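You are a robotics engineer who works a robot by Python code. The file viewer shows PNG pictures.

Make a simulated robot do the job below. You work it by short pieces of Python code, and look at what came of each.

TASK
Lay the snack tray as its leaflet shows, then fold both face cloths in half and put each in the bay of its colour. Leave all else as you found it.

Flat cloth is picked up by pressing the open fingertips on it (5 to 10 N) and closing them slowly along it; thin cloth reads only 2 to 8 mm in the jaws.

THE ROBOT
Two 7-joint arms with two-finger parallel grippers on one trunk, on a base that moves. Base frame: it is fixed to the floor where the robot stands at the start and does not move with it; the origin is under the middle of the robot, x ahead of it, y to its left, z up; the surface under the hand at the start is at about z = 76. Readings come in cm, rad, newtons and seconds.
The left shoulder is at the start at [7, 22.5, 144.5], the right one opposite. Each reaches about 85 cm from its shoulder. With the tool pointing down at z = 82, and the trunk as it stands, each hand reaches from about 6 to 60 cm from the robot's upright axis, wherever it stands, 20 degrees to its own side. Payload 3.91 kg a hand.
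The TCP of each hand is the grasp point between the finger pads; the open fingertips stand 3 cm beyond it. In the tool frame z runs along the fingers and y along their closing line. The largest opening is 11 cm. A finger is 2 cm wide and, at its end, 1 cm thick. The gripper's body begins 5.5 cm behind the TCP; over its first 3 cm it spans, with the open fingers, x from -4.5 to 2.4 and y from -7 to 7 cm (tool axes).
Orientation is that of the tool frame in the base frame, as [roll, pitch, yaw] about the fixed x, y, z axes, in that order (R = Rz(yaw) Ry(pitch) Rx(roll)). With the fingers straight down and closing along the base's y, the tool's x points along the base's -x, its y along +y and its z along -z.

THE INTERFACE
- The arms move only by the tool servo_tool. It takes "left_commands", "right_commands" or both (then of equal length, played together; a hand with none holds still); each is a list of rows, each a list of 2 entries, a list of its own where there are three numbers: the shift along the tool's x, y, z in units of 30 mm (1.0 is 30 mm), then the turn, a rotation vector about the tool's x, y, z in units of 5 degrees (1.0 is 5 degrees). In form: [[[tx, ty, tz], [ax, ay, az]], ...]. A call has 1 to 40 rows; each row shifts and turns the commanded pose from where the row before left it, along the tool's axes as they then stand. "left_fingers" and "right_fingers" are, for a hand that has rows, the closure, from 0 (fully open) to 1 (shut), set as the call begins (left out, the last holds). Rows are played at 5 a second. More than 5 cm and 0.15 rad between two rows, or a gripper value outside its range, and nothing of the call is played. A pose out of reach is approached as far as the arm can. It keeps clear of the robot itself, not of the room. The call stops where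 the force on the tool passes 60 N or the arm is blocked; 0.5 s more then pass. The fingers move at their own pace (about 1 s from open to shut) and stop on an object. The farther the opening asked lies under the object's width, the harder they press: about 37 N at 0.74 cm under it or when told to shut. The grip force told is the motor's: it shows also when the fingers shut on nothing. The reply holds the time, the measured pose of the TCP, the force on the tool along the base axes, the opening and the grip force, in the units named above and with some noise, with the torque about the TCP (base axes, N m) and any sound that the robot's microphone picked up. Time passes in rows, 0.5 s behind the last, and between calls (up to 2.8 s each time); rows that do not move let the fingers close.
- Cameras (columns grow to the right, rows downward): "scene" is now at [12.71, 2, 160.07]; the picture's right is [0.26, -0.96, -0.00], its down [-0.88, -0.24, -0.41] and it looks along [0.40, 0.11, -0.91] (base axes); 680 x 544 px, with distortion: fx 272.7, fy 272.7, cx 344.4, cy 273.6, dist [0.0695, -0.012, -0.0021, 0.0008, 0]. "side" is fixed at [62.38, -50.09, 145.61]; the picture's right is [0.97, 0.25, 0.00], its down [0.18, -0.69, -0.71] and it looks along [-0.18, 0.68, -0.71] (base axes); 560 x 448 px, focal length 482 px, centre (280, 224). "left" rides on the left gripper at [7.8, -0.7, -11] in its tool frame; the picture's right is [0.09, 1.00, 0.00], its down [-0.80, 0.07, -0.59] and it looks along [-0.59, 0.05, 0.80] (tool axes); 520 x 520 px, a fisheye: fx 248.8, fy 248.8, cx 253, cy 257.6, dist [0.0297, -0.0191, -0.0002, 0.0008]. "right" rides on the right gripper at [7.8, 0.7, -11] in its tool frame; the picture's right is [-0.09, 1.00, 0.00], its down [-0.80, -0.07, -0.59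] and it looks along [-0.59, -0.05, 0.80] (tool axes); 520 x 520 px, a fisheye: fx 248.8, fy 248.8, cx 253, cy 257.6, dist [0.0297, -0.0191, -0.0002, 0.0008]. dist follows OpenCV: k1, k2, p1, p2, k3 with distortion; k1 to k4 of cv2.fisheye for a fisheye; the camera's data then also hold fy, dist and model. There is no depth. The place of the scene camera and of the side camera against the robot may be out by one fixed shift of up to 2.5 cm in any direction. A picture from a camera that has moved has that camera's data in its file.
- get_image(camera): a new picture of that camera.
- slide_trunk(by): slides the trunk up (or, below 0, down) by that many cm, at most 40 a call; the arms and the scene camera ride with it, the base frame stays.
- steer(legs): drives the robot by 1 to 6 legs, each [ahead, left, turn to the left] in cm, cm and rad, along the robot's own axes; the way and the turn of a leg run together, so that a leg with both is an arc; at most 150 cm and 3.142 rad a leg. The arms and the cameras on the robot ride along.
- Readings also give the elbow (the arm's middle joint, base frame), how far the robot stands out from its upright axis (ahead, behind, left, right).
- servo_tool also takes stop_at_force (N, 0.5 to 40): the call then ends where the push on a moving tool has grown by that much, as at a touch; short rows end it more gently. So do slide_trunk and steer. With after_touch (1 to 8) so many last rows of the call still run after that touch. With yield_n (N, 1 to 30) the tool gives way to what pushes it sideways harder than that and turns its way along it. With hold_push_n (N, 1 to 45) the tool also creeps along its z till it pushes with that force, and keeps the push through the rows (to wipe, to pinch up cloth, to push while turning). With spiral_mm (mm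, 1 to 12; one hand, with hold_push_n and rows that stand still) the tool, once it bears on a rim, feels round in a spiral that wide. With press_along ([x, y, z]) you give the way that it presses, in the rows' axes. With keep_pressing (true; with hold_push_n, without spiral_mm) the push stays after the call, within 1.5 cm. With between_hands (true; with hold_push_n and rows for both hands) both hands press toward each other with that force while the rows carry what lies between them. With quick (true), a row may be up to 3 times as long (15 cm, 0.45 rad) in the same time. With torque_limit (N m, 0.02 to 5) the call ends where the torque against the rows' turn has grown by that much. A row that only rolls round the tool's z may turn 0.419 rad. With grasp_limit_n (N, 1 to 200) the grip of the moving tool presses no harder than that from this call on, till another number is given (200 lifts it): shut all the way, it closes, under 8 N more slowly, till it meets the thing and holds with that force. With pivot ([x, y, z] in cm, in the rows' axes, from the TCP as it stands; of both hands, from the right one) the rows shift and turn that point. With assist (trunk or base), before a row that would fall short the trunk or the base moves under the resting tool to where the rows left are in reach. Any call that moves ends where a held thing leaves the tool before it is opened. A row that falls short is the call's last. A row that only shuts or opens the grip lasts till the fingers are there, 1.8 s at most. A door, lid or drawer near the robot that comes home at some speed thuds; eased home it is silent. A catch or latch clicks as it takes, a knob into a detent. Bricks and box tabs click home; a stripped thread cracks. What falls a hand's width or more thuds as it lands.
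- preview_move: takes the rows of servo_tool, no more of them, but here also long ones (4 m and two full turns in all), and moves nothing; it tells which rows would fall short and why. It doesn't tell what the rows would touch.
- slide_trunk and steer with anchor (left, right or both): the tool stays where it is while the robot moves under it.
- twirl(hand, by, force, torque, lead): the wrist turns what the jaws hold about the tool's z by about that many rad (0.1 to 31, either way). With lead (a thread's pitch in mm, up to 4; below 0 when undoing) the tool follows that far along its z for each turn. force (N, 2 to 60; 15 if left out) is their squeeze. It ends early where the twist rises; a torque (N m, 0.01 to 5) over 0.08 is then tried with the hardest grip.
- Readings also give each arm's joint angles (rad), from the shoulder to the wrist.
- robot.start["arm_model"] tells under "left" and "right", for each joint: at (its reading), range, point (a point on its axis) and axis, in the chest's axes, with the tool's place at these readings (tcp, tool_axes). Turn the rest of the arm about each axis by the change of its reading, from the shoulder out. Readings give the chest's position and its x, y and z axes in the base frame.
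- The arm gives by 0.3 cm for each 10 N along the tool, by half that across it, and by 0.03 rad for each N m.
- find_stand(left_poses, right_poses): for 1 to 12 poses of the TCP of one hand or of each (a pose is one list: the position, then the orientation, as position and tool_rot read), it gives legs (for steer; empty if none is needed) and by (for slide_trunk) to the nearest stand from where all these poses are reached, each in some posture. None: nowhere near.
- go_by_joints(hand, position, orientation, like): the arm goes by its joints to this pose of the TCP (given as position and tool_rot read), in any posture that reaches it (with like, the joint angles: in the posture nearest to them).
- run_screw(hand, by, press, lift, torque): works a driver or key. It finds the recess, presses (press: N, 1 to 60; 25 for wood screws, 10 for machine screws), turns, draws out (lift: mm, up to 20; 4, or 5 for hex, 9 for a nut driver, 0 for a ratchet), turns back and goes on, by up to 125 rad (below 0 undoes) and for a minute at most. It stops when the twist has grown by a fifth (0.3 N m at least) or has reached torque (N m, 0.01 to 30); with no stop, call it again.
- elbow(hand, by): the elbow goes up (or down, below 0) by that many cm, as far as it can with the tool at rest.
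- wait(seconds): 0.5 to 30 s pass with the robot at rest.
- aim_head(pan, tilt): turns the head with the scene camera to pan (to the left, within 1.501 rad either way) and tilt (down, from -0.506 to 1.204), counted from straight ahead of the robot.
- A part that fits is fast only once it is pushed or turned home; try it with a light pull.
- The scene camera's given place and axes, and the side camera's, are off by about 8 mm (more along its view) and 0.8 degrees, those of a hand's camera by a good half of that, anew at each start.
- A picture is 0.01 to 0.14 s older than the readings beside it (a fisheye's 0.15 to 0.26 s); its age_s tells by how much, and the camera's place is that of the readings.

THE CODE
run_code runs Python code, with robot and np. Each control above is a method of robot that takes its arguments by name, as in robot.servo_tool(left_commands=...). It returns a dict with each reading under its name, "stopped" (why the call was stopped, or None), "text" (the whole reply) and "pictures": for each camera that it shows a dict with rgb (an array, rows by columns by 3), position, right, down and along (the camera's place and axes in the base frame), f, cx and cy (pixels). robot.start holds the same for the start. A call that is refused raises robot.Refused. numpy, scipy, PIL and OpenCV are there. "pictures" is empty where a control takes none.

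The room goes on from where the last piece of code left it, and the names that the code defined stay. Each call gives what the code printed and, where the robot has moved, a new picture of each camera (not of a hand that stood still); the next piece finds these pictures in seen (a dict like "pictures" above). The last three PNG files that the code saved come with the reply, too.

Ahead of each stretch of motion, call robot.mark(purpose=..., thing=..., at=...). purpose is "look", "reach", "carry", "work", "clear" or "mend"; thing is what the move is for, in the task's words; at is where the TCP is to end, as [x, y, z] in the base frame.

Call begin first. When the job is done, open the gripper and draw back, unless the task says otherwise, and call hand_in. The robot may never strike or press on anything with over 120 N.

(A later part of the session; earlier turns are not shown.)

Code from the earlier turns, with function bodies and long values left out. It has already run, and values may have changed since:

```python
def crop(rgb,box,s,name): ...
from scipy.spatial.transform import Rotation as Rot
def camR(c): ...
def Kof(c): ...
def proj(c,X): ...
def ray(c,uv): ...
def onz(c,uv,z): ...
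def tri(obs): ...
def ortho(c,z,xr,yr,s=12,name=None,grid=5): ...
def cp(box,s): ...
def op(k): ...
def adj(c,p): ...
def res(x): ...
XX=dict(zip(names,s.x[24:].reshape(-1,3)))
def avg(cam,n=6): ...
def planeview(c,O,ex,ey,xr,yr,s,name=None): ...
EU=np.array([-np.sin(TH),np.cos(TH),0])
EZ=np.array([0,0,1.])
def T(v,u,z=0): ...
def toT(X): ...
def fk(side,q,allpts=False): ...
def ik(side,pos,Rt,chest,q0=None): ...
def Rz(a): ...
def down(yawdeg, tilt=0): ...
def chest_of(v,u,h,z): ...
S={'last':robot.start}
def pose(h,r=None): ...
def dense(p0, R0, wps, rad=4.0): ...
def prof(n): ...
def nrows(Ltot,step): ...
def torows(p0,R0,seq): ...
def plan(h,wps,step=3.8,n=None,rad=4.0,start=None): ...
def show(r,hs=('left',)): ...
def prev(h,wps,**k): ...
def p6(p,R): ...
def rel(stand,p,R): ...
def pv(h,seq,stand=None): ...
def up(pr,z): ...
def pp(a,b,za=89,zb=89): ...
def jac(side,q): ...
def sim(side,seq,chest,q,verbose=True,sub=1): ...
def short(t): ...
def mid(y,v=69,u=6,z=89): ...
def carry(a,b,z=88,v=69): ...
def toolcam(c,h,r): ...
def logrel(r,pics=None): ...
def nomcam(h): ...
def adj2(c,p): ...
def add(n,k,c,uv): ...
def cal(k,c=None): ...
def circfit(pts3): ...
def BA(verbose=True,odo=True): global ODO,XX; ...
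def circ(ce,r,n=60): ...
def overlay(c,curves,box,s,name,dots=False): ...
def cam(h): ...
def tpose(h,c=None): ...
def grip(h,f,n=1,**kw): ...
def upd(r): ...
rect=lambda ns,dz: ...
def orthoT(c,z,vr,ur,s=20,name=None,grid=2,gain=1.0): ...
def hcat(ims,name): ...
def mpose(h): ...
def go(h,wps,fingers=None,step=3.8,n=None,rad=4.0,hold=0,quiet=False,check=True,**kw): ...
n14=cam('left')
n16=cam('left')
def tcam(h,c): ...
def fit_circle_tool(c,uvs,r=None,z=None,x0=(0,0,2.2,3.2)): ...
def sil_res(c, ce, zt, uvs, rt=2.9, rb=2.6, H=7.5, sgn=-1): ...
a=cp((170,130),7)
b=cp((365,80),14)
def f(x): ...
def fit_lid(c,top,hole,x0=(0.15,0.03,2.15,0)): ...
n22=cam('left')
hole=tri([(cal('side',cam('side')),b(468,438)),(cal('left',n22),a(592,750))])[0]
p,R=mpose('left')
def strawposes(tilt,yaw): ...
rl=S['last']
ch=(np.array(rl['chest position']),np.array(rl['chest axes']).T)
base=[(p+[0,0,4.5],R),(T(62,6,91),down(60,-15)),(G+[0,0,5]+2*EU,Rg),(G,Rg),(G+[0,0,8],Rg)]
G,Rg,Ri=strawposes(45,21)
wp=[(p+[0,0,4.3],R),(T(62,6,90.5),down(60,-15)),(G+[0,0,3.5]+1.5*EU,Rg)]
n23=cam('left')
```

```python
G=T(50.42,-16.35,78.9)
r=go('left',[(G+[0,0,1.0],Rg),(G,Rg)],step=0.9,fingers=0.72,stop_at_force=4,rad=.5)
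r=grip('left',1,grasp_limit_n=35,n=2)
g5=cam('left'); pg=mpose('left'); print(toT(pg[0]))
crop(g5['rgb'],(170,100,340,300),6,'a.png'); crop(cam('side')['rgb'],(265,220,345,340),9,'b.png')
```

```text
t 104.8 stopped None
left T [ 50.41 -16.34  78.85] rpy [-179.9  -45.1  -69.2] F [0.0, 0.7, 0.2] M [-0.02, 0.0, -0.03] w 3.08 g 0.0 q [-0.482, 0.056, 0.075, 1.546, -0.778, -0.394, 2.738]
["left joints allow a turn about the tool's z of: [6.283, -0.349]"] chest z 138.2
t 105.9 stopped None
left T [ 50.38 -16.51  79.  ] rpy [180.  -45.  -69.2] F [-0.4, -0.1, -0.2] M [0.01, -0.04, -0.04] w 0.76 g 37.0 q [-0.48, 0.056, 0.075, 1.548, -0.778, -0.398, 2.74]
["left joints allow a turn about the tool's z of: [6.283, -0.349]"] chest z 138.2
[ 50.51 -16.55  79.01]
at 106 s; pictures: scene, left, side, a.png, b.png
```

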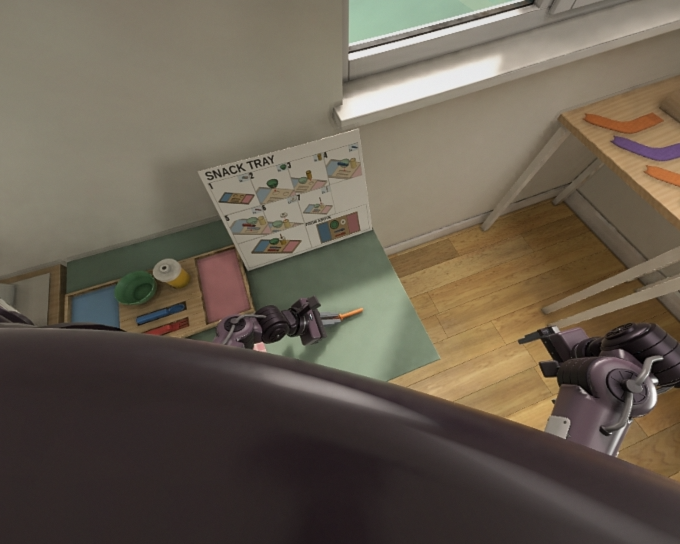

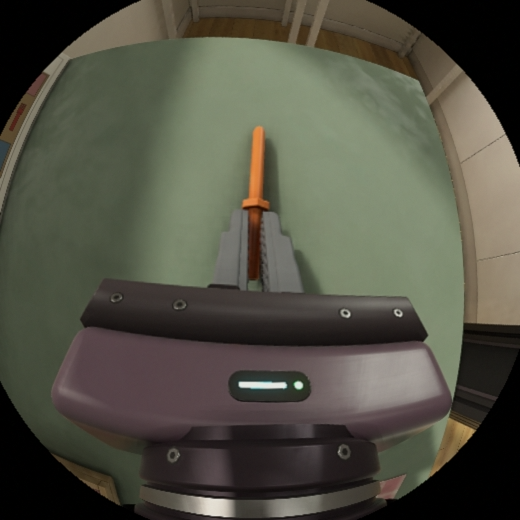

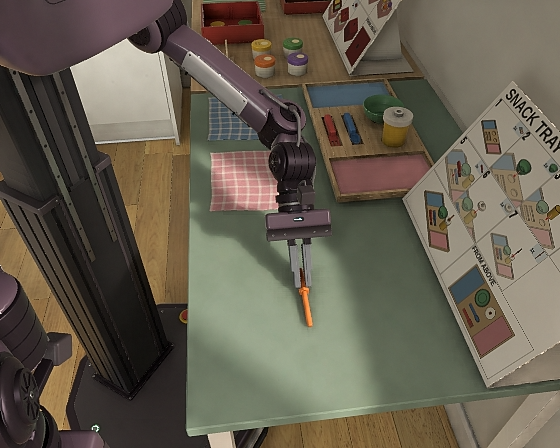

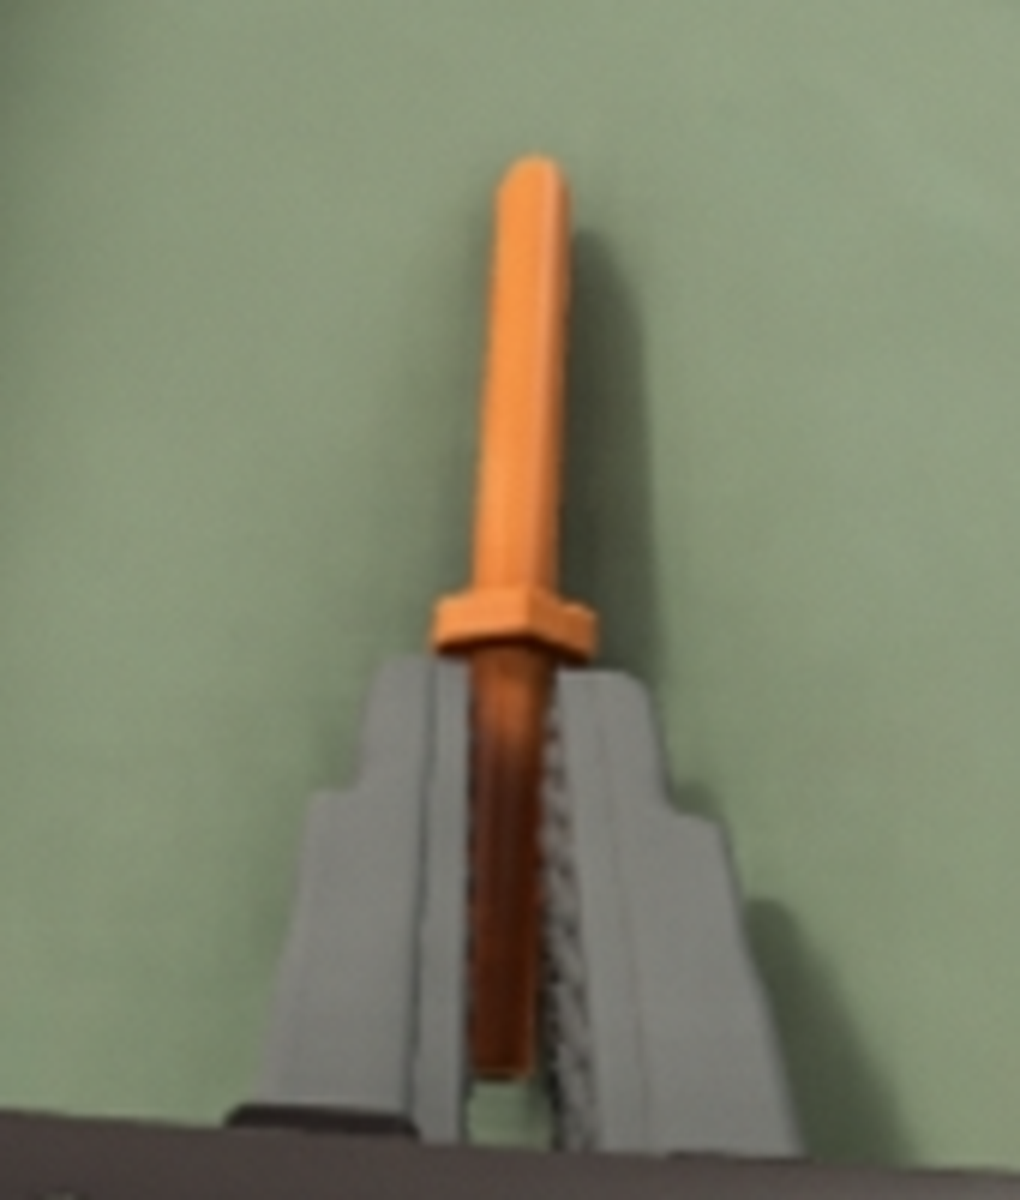

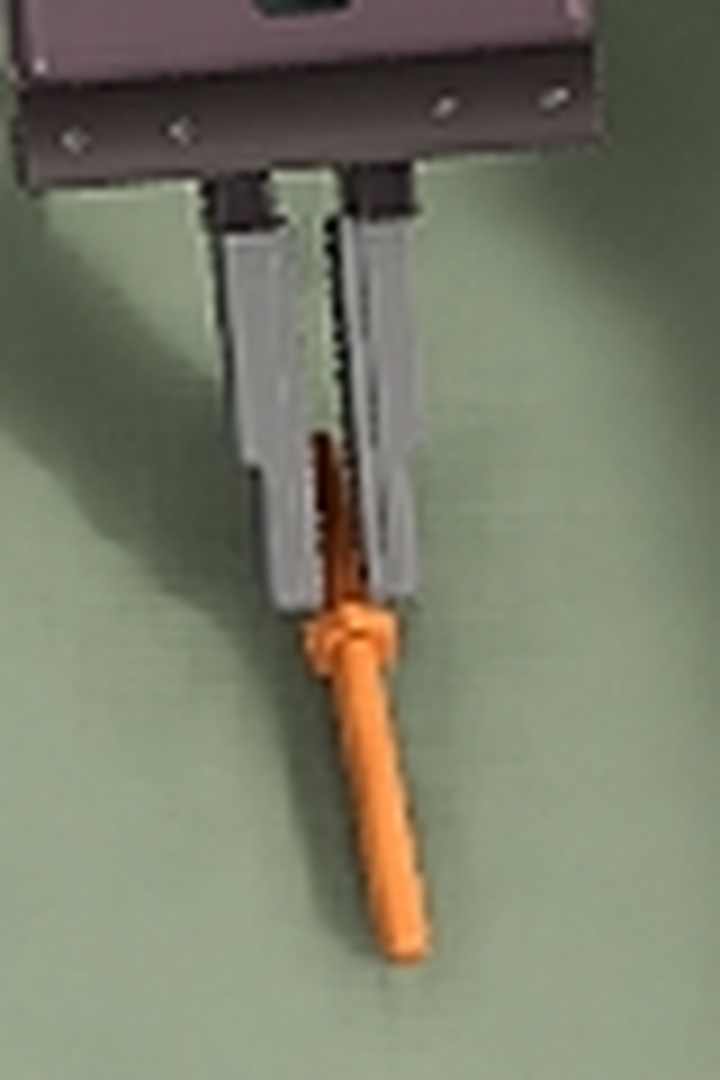

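```python
a=cp((170,100),6); c=cal('left',g5); pt,Rt_=tpose('left',g5)
dz=pt[2]-pg[0][2]
tipw=onz(c,a(536,157),76.3+dz); endw=onz(c,a(500,1080),77.15+dz); colw=onz(c,a(515,625),76.8+dz)
print(toT(tipw),toT(endw),toT(colw),np.linalg.norm(tipw-endw))
tipT=Rt_.T@(tipw-pt); endT=Rt_.T@(endw-pt); print(tipT,endT); dT=(tipT-endT)/np.linalg.norm(tipT-endT); print(dT,np.degrees(np.arctan2(dT[0],dT[2])))
tilt=np.degrees(np.arctan2(dT[0],dT[2])); Ri=down(21,tilt); print(Ri@dT)
H=T(77.95,20.3,85.65); Pi=H+[0,0,1.3]-Ri@tipT; print(toT(Pi))
wp=[(pg[0]+[0,0,6],Rg),(Pi+T(-3,-3,1.5),down(21,tilt-8)),(Pi+[0,0,0.3],Ri),(Pi,Ri)]
wp=[(pg[0]+[0,0,7],Rg),(Pi+[0,0,1.5],Ri),(Pi,Ri)]
rows=plan('left',wp,4.0,None,2.5,start=pg); print(len(rows),robot.preview_move(left_commands=rows)['text'])
pp_,RR=pg
for row in rows:
    pp_=pp_+RR@np.array(row[0])*3; RR=RR@Rot.from_rotvec(np.radians(5)*np.array(row[1])).as_matrix()
    print(toT(pp_),'tip',toT(pp_+RR@tipT),'cam',toT(pp_+RR@[9,0,-11]),'wrist',toT(pp_+RR@[0,0,-19]))
```

```text
[ 50.68 -26.94  76.31] [ 50.51 -15.16  77.16] [ 50.61 -20.12  76.81] 11.811593677259808
[ 5.39 -0.05  9.25] [-2.32  0.14  0.3 ]
[ 0.65 -0.02  0.76] 40.788892275015556
[ 0.01 -0.02 -1.  ]
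[75.99 20.35 97.47]
20 every row is in reach
[ 50.51 -16.55  79.99] tip [ 50.54 -26.9   77.27] cam [ 50.51 -15.13  94.14] wrist [50.54 -3.11 93.42]
[ 50.51 -16.55  82.95] tip [ 50.55 -26.9   80.22] cam [ 50.51 -15.13  97.09] wrist [50.53 -3.11 96.38]
[ 50.98 -15.87  85.98] tip [ 50.9  -26.17  83.09] cam [ 50.78 -14.68 100.15] wrist [51.   -2.65 99.64]
[ 52.5  -13.67  87.02] tip [ 51.85 -23.7   83.35] cam [ 51.3  -13.47 101.18] wrist [ 52.48  -1.5  101.61]
[ 54.13 -11.31  87.85] tip [ 53.   -20.97  83.38] cam [ 51.87 -12.02 101.86] wrist [ 53.93  -0.24 103.29]
[55.76 -8.95 88.68] tip [ 54.23 -18.14  83.42] cam [ 52.38 -10.46 102.4 ] wrist [ 55.22   0.98 104.87]
[57.39 -6.59 89.51] tip [ 55.57 -15.23  83.46] cam [ 52.87  -8.78 102.8 ] wrist [ 56.37   2.18 106.33]
[59.02 -4.23 90.34] tip [ 57.01 -12.25  83.53] cam [ 53.34  -6.98 103.07] wrist [ 57.39   3.38 107.67]
[60.65 -1.87 91.17] tip [58.56 -9.19 83.64] cam [ 53.81  -5.04 103.22] wrist [ 58.29   4.6  108.87]
[62.28  0.49 92.  ] tip [60.22 -6.09 83.81] cam [ 54.32  -2.96 103.26] wrist [ 59.07   5.87 109.93]
[63.91  2.85 92.82] tip [61.98 -2.94 84.03] cam [ 54.87  -0.72 103.2 ] wrist [ 59.75   7.19 110.85]
[65.54  5.21 93.65] tip [63.85  0.23 84.33] cam [ 55.48   1.67 103.06] wrist [ 60.36   8.59 111.62]
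[67.17  7.57 94.48] tip [65.83  3.41 84.71] cam [ 56.18   4.21 102.85] wrist [ 60.9   10.08 112.24]
[68.79  9.92 95.31] tip [67.89  6.6  85.18] cam [ 56.98   6.89 102.6 ] wrist [ 61.4   11.68 112.73]
[70.42 12.28 96.14] tip [70.05  9.77 85.74] cam [ 57.89   9.72 102.32] wrist [ 61.88  13.41 113.07]
[72.05 14.64 96.97] tip [72.28 12.91 86.41] cam [ 58.92  12.69 102.04] wrist [ 62.35  15.26 113.29]
[73.68 17.   97.8 ] tip [74.59 16.   87.18] cam [ 60.09  15.78 101.76] wrist [ 62.83  17.26 113.39]
[75.31 19.36 98.63] tip [76.95 19.05 88.05] cam [ 61.4   18.98 101.51] wrist [ 63.35  19.41 113.39]
[75.99 20.35 98.26] tip [77.95 20.3  87.74] cam [ 61.99  20.35 100.71] wrist [ 63.58  20.35 112.65]
[75.99 20.35 97.47] tip [77.95 20.3  86.95] cam [61.99 20.35 99.92] wrist [ 63.58  20.35 111.86]
at 106 s; pictures: scene, side
```

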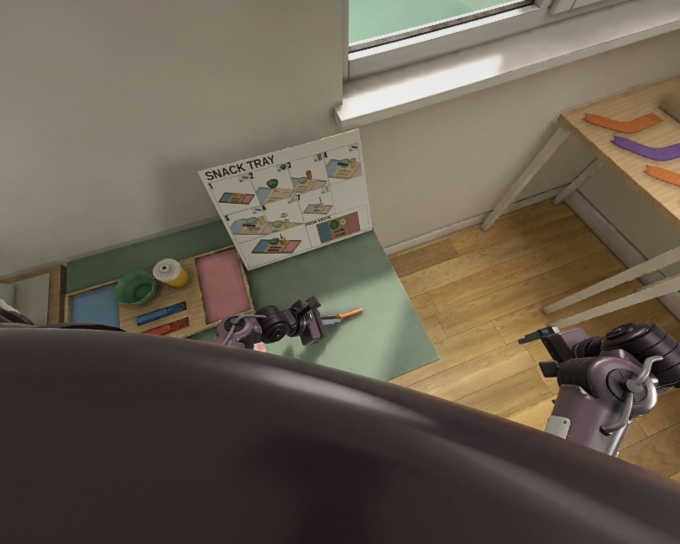

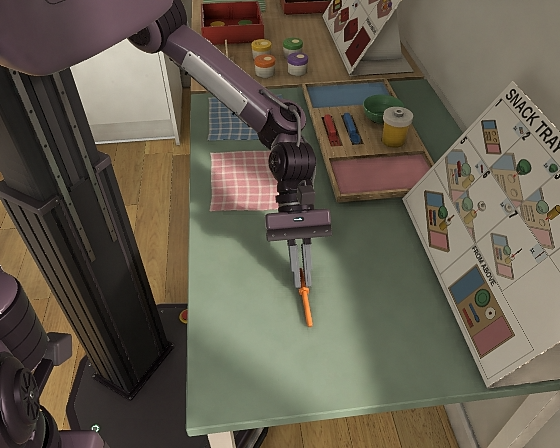

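```python
robot.mark(purpose='carry',thing='straw',at=(Pi-[0,0,8]).tolist())
r=go('left',wp,step=3.8,rad=2.5,hold=2)
n24=cam('left'); sd24=avg('side',4); sc24=avg('scene',4); print(toT(mpose('left')[0]))
crop(n24['rgb'],(205,70,315,230),8,'a.png'); crop(sd24['rgb'],(370,55,430,135),14,'b.png'); crop(sc24['rgb'],(110,200,210,300),10,'c.png')
```

```text
t 111.2 stopped None
left T [75.83 20.51 97.47] rpy [-179.7   40.9 -158.5] F [0.0, -1.4, 0.0] M [-0.02, -0.01, 0.02] w 0.76 g 37.4 q [-0.859, 0.456, 0.703, 1.984, -0.466, -0.634, 1.087]
["left joints allow a turn about the tool's z of: [4.363, -2.618]"] chest z 138.36
[75.93 20.41 97.42]
at 111 s; pictures: scene, left, side, a.png, b.png, c.png
```

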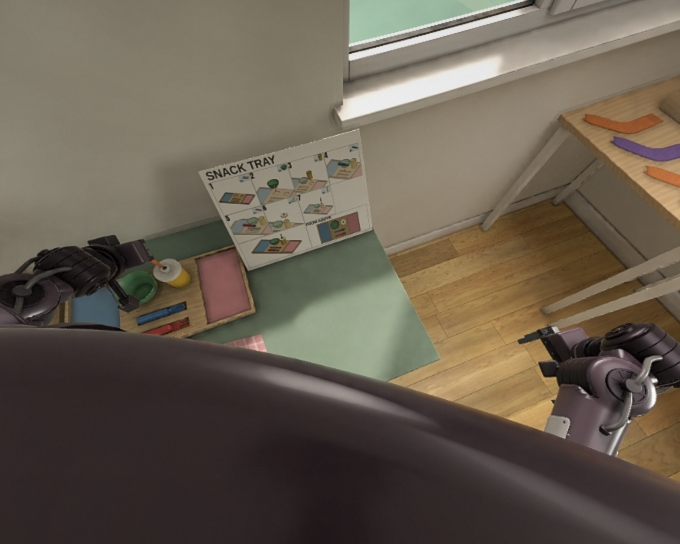

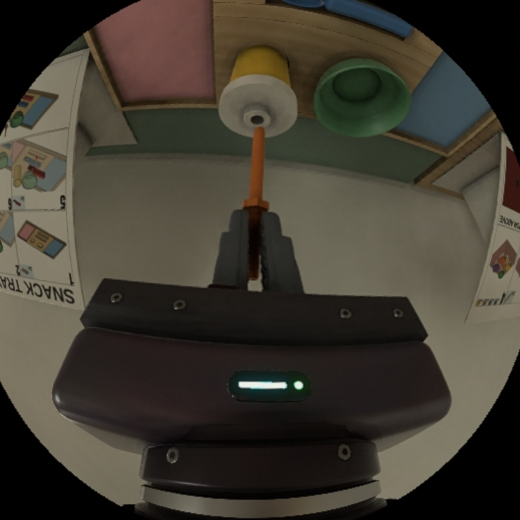

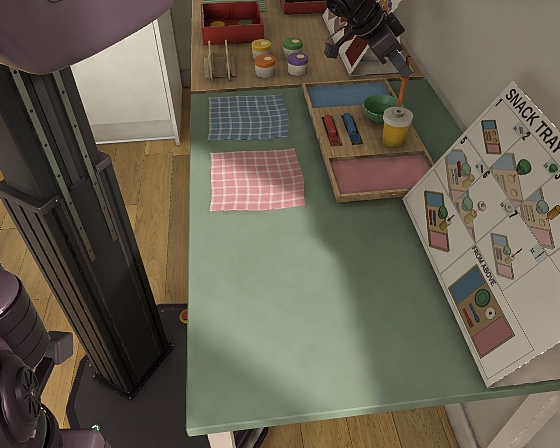

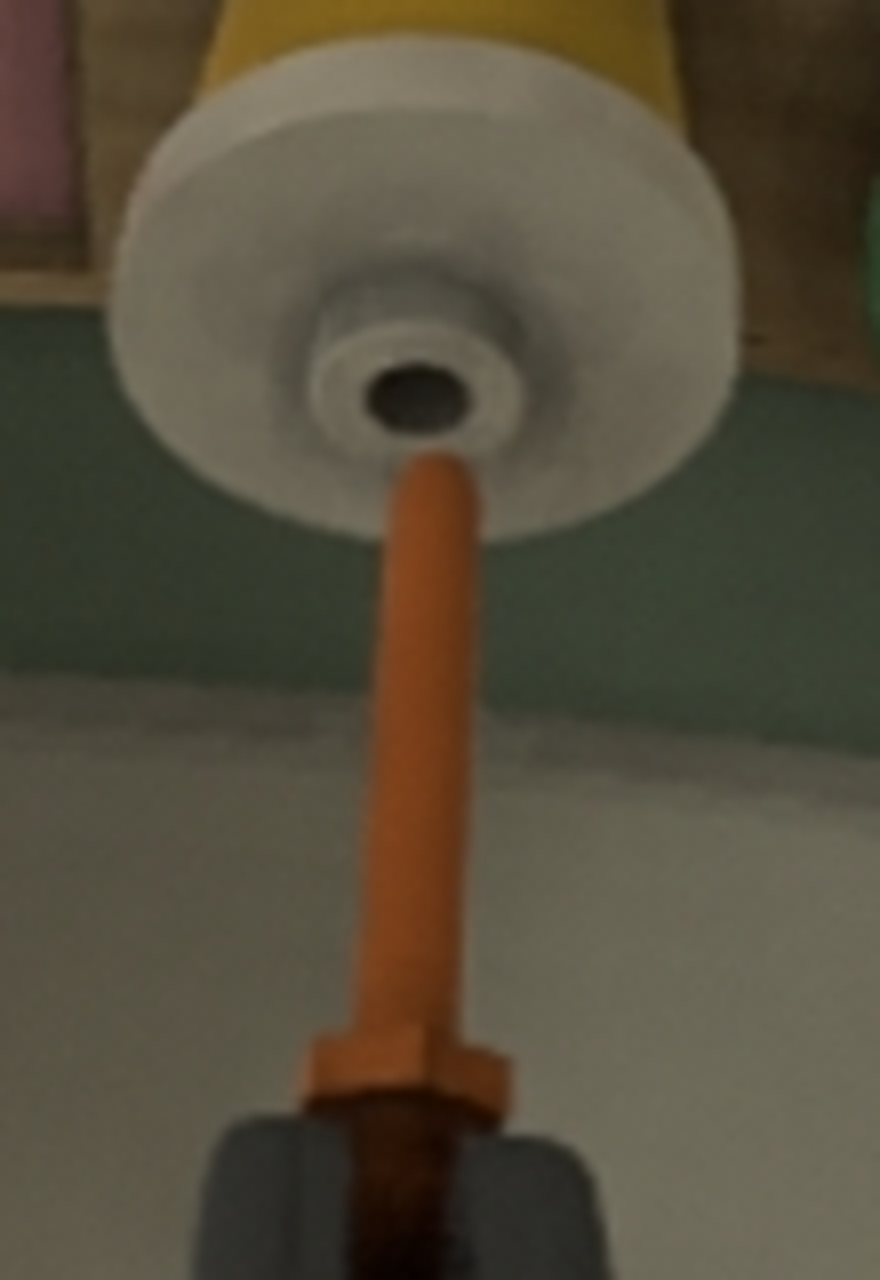

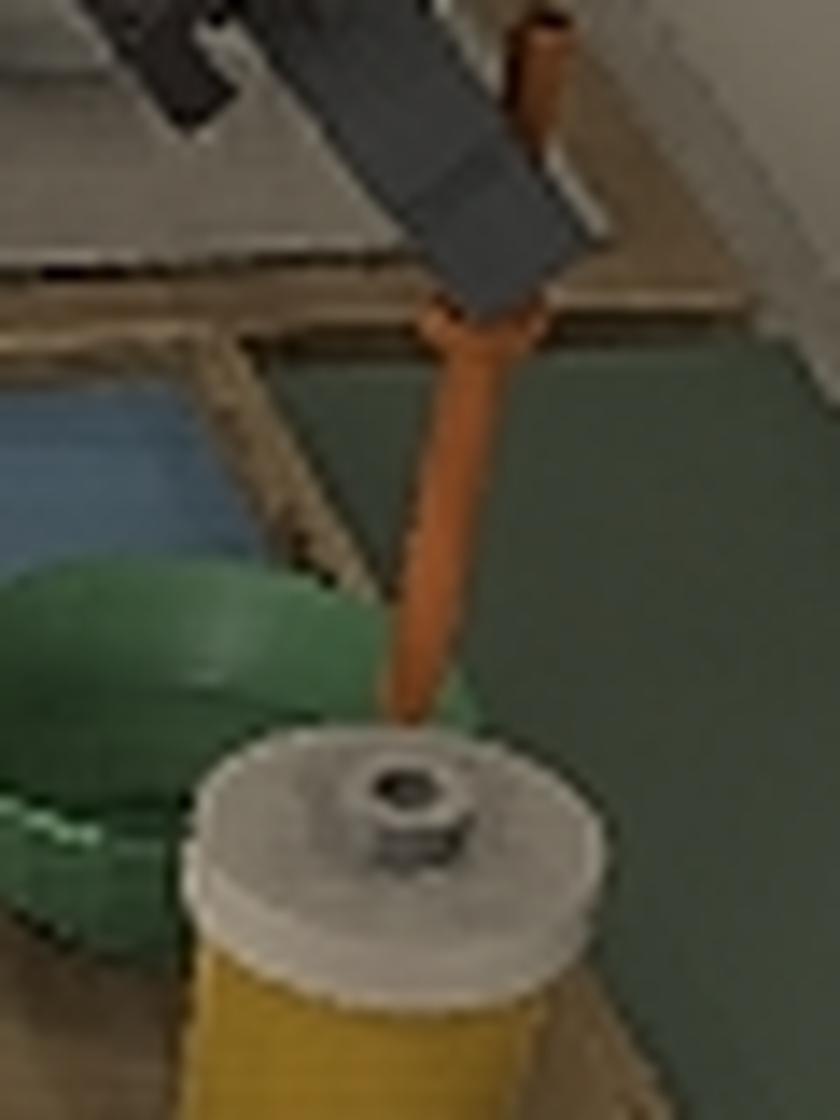

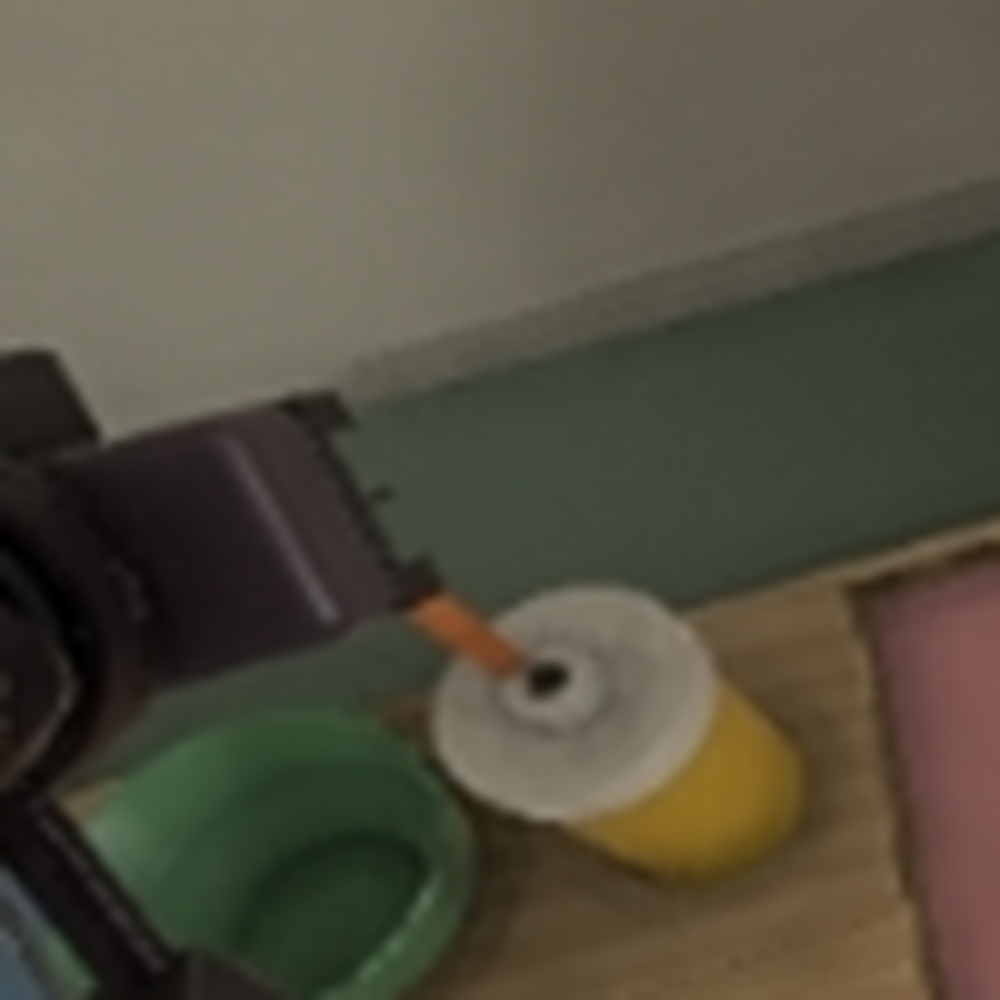

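```python
a=cp((205,70),8); b=cp((370,55),14); cl=cal('left',n24); cs=cal('side',sd24)
Hh=tri([(cl,a(418,399)),(cs,b(407,790))]); print('hole',toT(Hh[0]),Hh[1])
def plane_of(c,u1,u2): n=np.cross(ray(c,u1),ray(c,u2)); n/=np.linalg.norm(n); return n,n@np.array(c['position'])
def rel_plane(c,u1,u2,uh,Hh):
    # shift the picture points so that the hole reprojects exactly
    d=proj(c,Hh)-np.array(uh); return plane_of(c,np.array(u1)+d,np.array(u2)+d)
n1,d1=rel_plane(cl,a(434,520),a(408,1020),a(418,399),Hh[0]); n2_,d2=rel_plane(cs,b(421,655),b(541,45),b(407,790),Hh[0])
def axis_at(z): return np.linalg.solve(np.array([n1,n2_,EZ]),[d1,d2,z])
for z in(85.65,87,93): print(z,toT(axis_at(z)-Hh[0]))
ax=axis_at(93)-axis_at(87); ax/=np.linalg.norm(ax); print(np.degrees(toT(ax)))
zs=np.linspace(86,88.5,26); tipz=zs[np.argmin([abs(proj(cl,axis_at(z))[1]-a(436,452)[1]) for z in zs])]; print('tip z',tipz)
```

```text
hole [77.91 20.01 85.93] [array([-0.2, -2.8]), array([ 0.7, -0.8])]
85.65 [-0.12  0.21 -0.28]
87 [-0.12  0.22  1.07]
93 [-0.13  0.28  7.07]
[-0.09  0.51 57.29]
tip z 87.1
at 111 s; pictures: none, as the robot has not moved
```

```python
p,R=mpose('left')
r=go('left',[(p+T(0.12,-0.21,-0.95),R)],step=0.4,hold=2)
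n25=cam('left'); sd25=avg('side',4); print(toT(mpose('left')[0]))
crop(n25['rgb'],(205,70,315,230),8,'a.png'); crop(sd25['rgb'],(370,55,430,135),14,'b.png')
```

```text
t 112.7 stopped None
left T [76.11 20.35 96.49] rpy [-179.7   40.9 -158.5] F [0.1, -0.1, -0.4] M [-0.03, 0.01, 0.01] w 0.76 g 37.0 q [-0.845, 0.456, 0.674, 1.963, -0.433, -0.628, 1.063]
["left joints allow a turn about the tool's z of: [4.363, -2.443]"] chest z 138.36
[76.1  20.3  96.51]
at 113 s; pictures: scene, left, side, a.png, b.png
```

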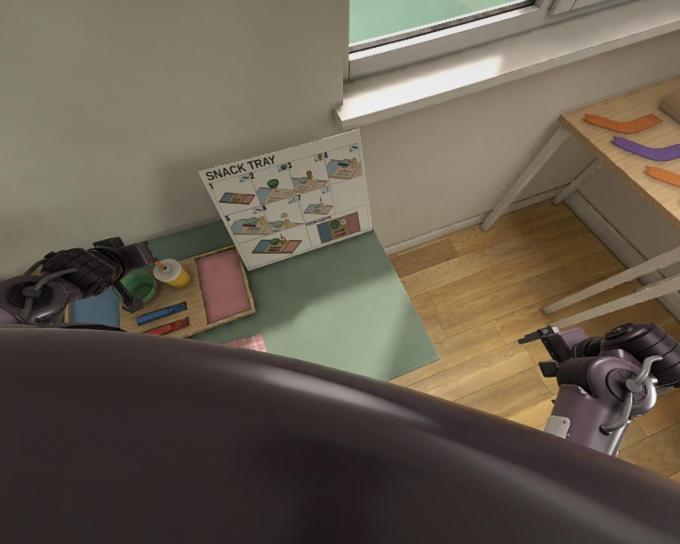

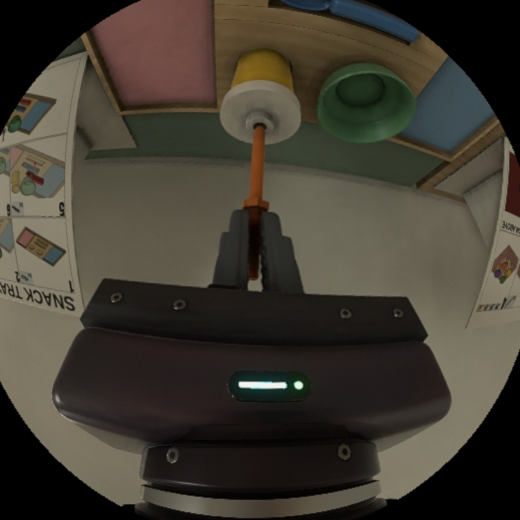

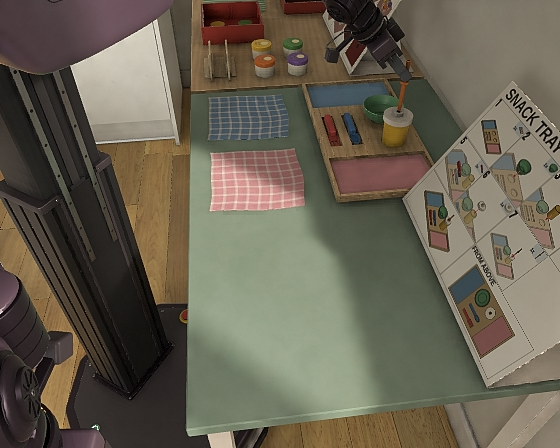

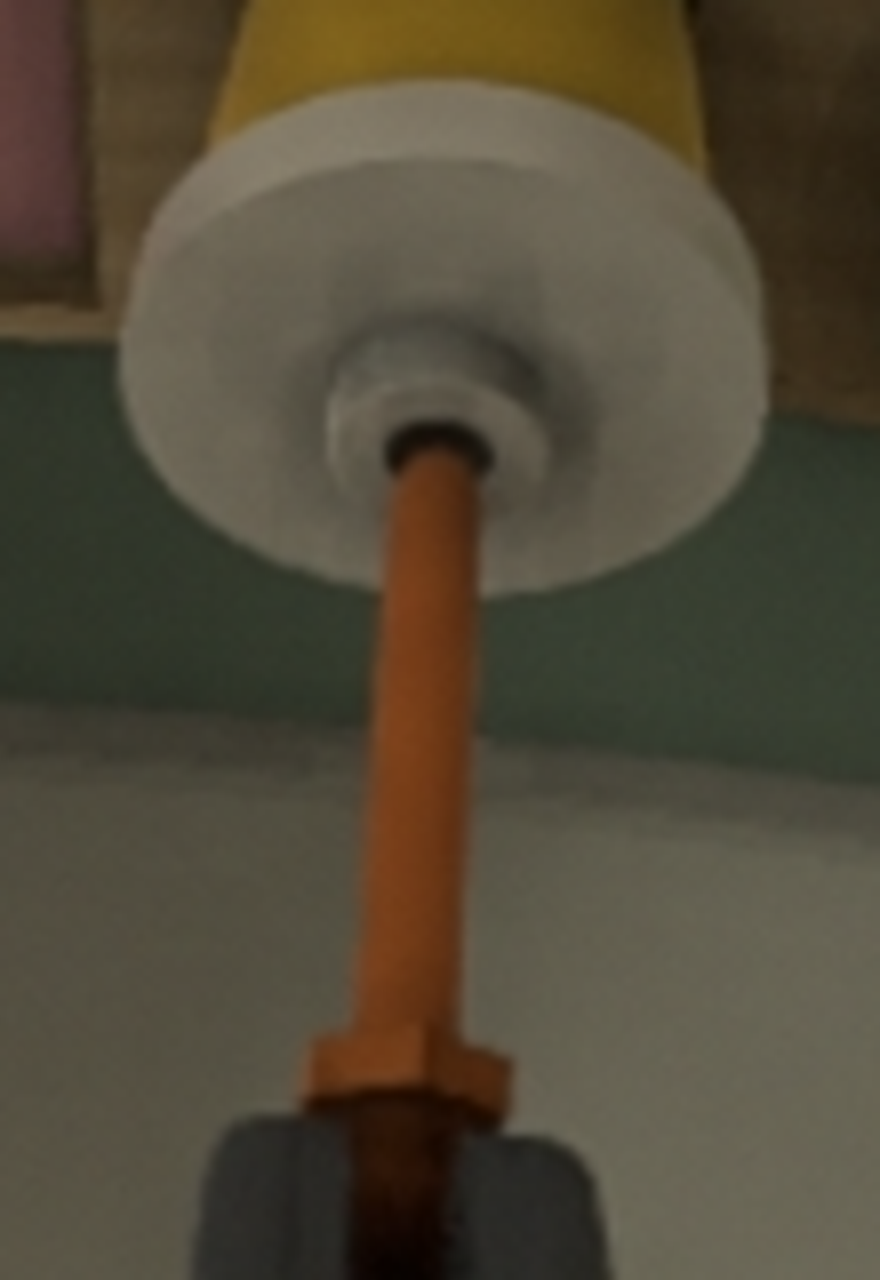

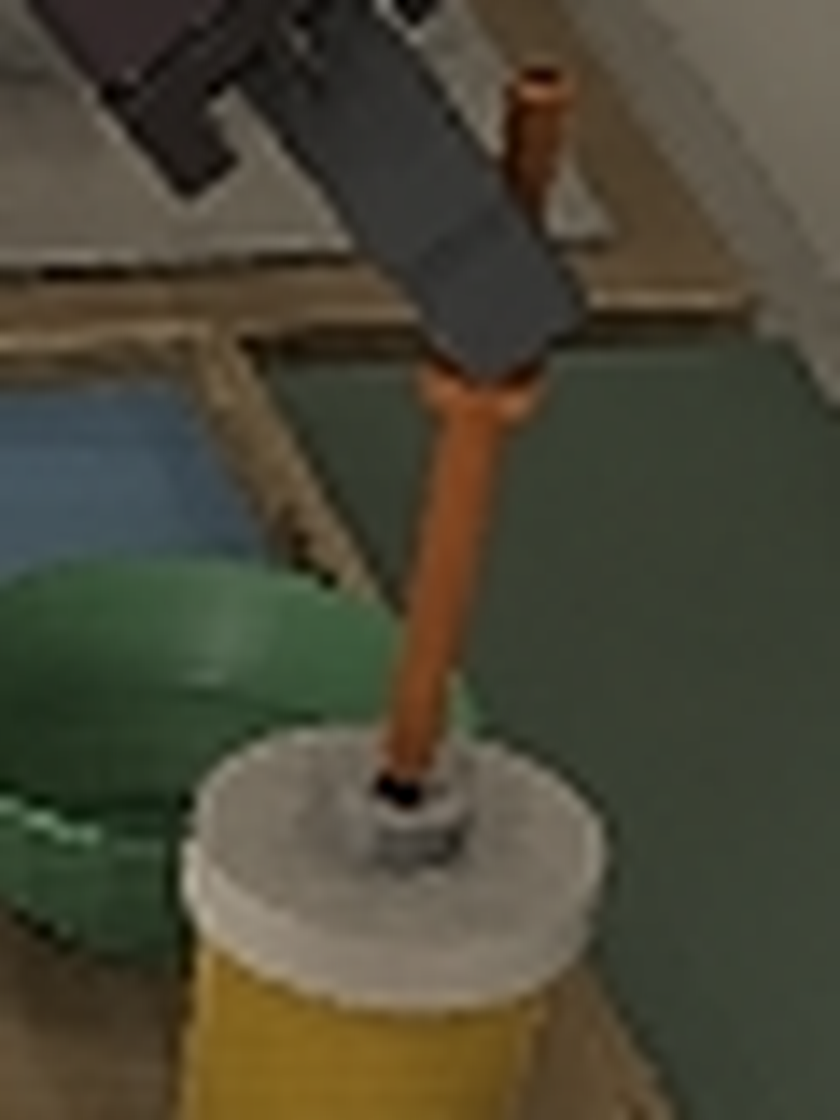

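```python
p,R=mpose('left'); z0=p[2]
robot.mark(purpose='work',thing='straw',at=(p-[0,0,6.9]).tolist())
r=go('left',[(p+T(0,0.0,-7.5),R)],step=0.5,stop_at_force=6)
n26=cam('left'); sd26=avg('side',3); print(toT(mpose('left')[0]),z0-mpose('left')[0][2])
crop(n26['rgb'],(185,90,335,290),6,'a.png'); crop(sd26['rgb'],(370,70,430,150),14,'b.png')
```

```text
t 116.9 stopped stopped in row 18 (left hand): the force on the tool changed by as much as was asked; the commanded pose now lies on the row's line, as far along as the tool got
left T [76.08 20.3  89.49] rpy [-179.9   41.3 -158.6] F [0.4, 0.7, 0.6] M [-0.01, -0.01, -0.01] w 0.76 g 36.9 q [-0.759, 0.438, 0.506, 1.768, -0.229, -0.525, 0.901]
["left joints allow a turn about the tool's z of: [4.712, -2.269]", "stopped in row 18 (left hand): the force on the tool changed by as much as was asked; the commanded pose now lies on the row's line, as far along as the tool got"] chest z 138.36
[76.08 20.36 89.5 ] 7.012287855694765
at 117 s; pictures: scene, left, side, a.png, b.png
```

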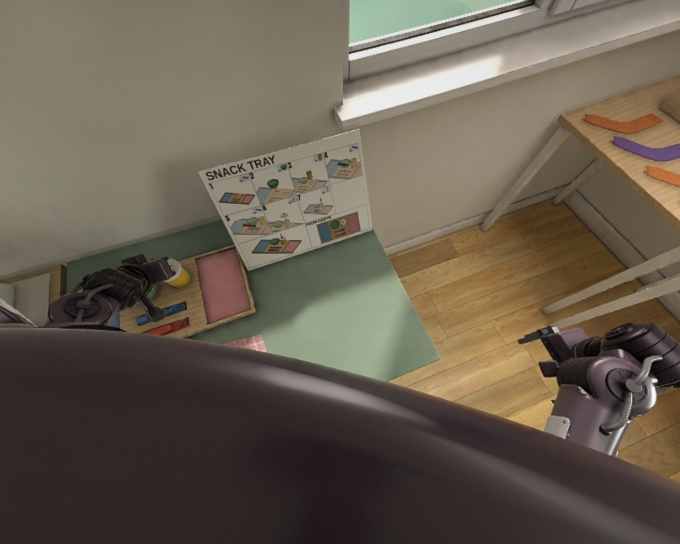

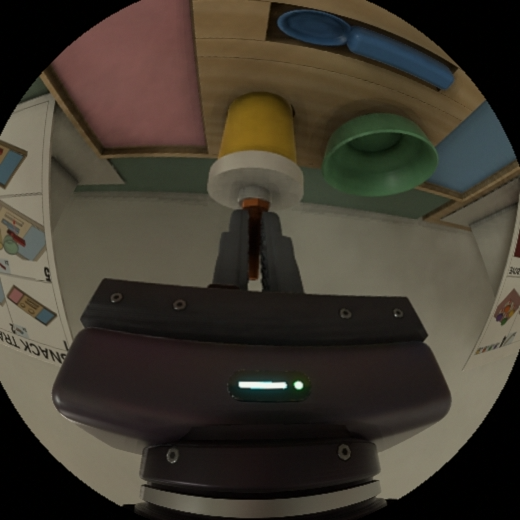

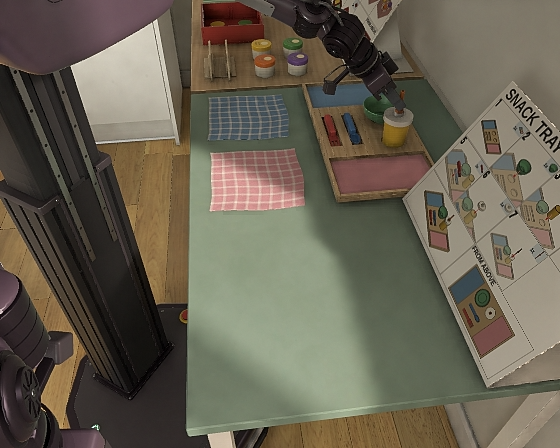

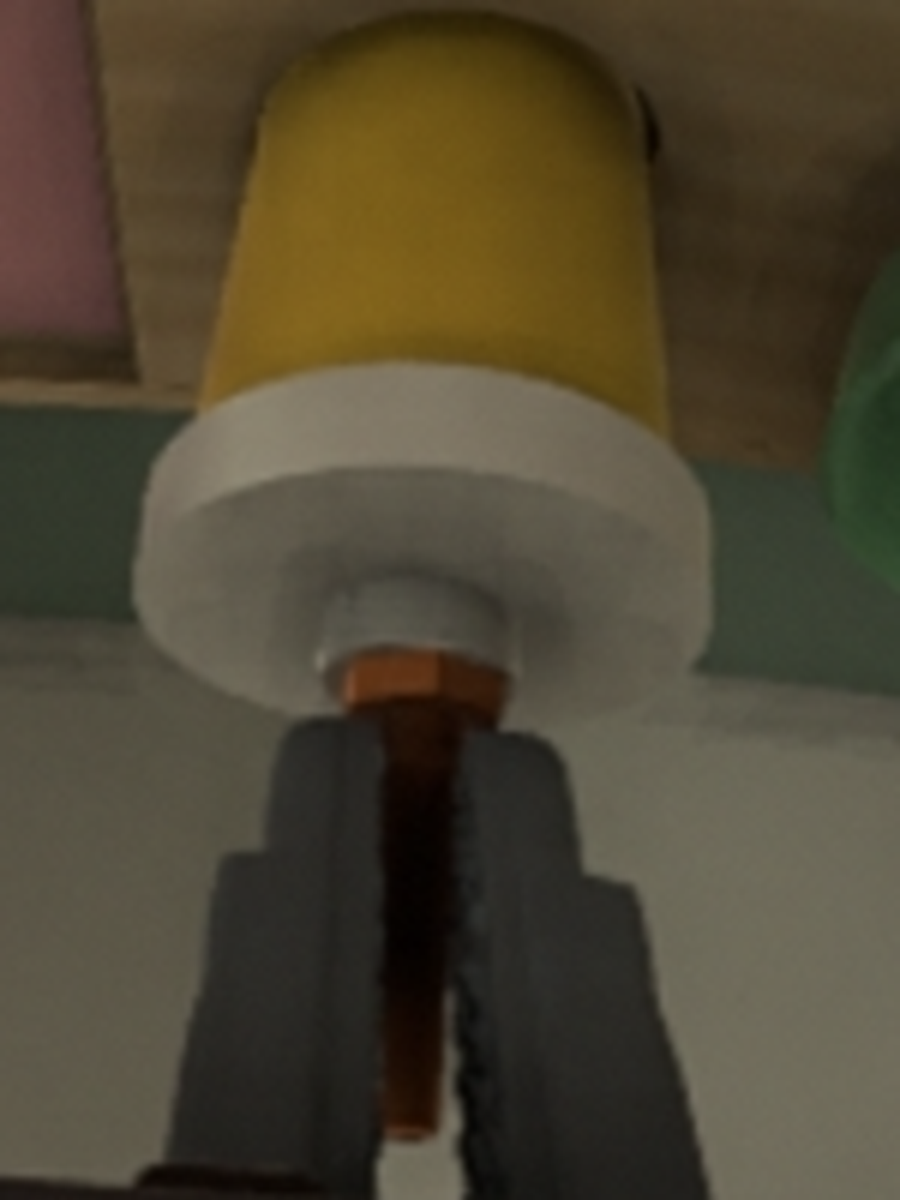

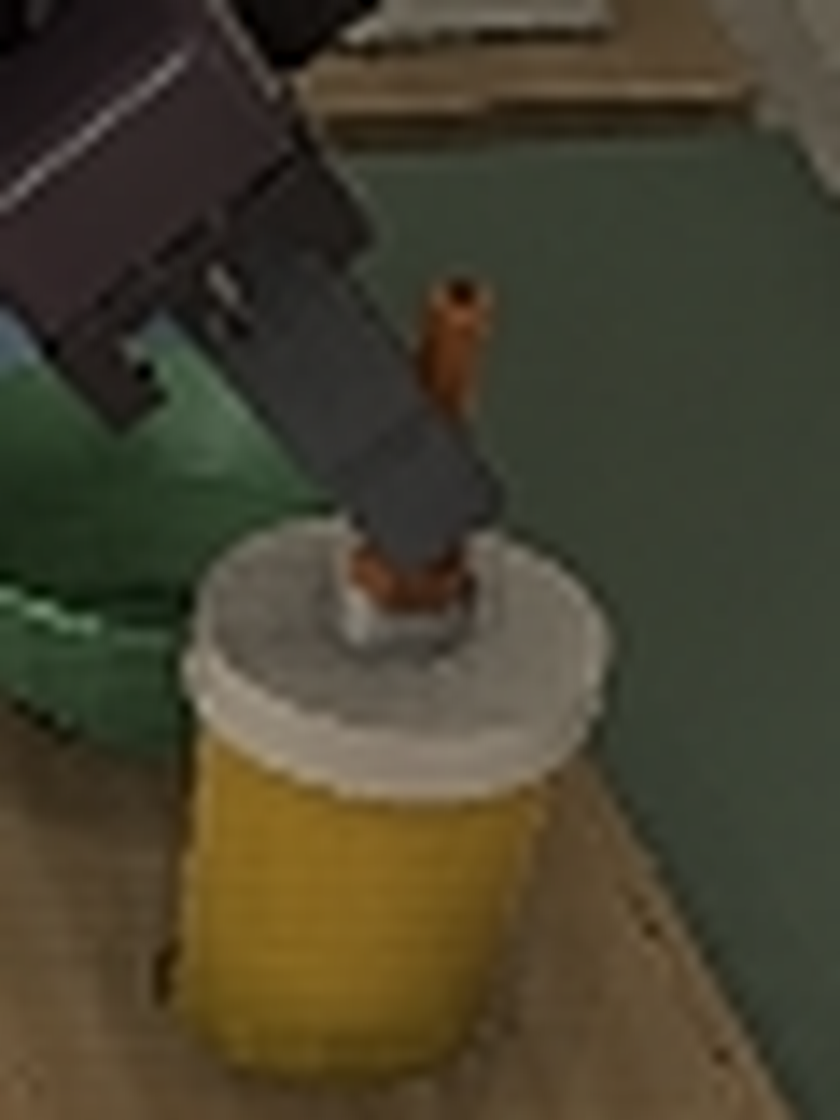

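```python
robot.mark(purpose='clear',thing='straw',at=(mpose('left')[0]+T(-8,0,5)).tolist())
r=grip('left',0.6)
orthoT(cal('left',n16),76,(32,58),(0,27),42,'a.png',gain=1.1,grid=2)
orthoT(cal('left',n14),76,(32,58),(24,51),42,'b.png',gain=1.6,grid=2)
orthoT(cal('side',sd26),76,(28,100),(-4,64),17,'c.png',gain=1.3,grid=5)
```

```text
t 117.8 stopped None
left T [76.01 20.16 89.56] rpy [ 179.8   40.7 -158.8] F [-0.1, -0.8, 0.6] M [0.03, 0.0, -0.01] w 4.34 g 0.0 q [-0.757, 0.442, 0.506, 1.77, -0.239, -0.538, 0.904]
["left joints allow a turn about the tool's z of: [4.712, -2.269]"] chest z 138.36
at 118 s; pictures: scene, left, side, a.png, b.png, c.png
```

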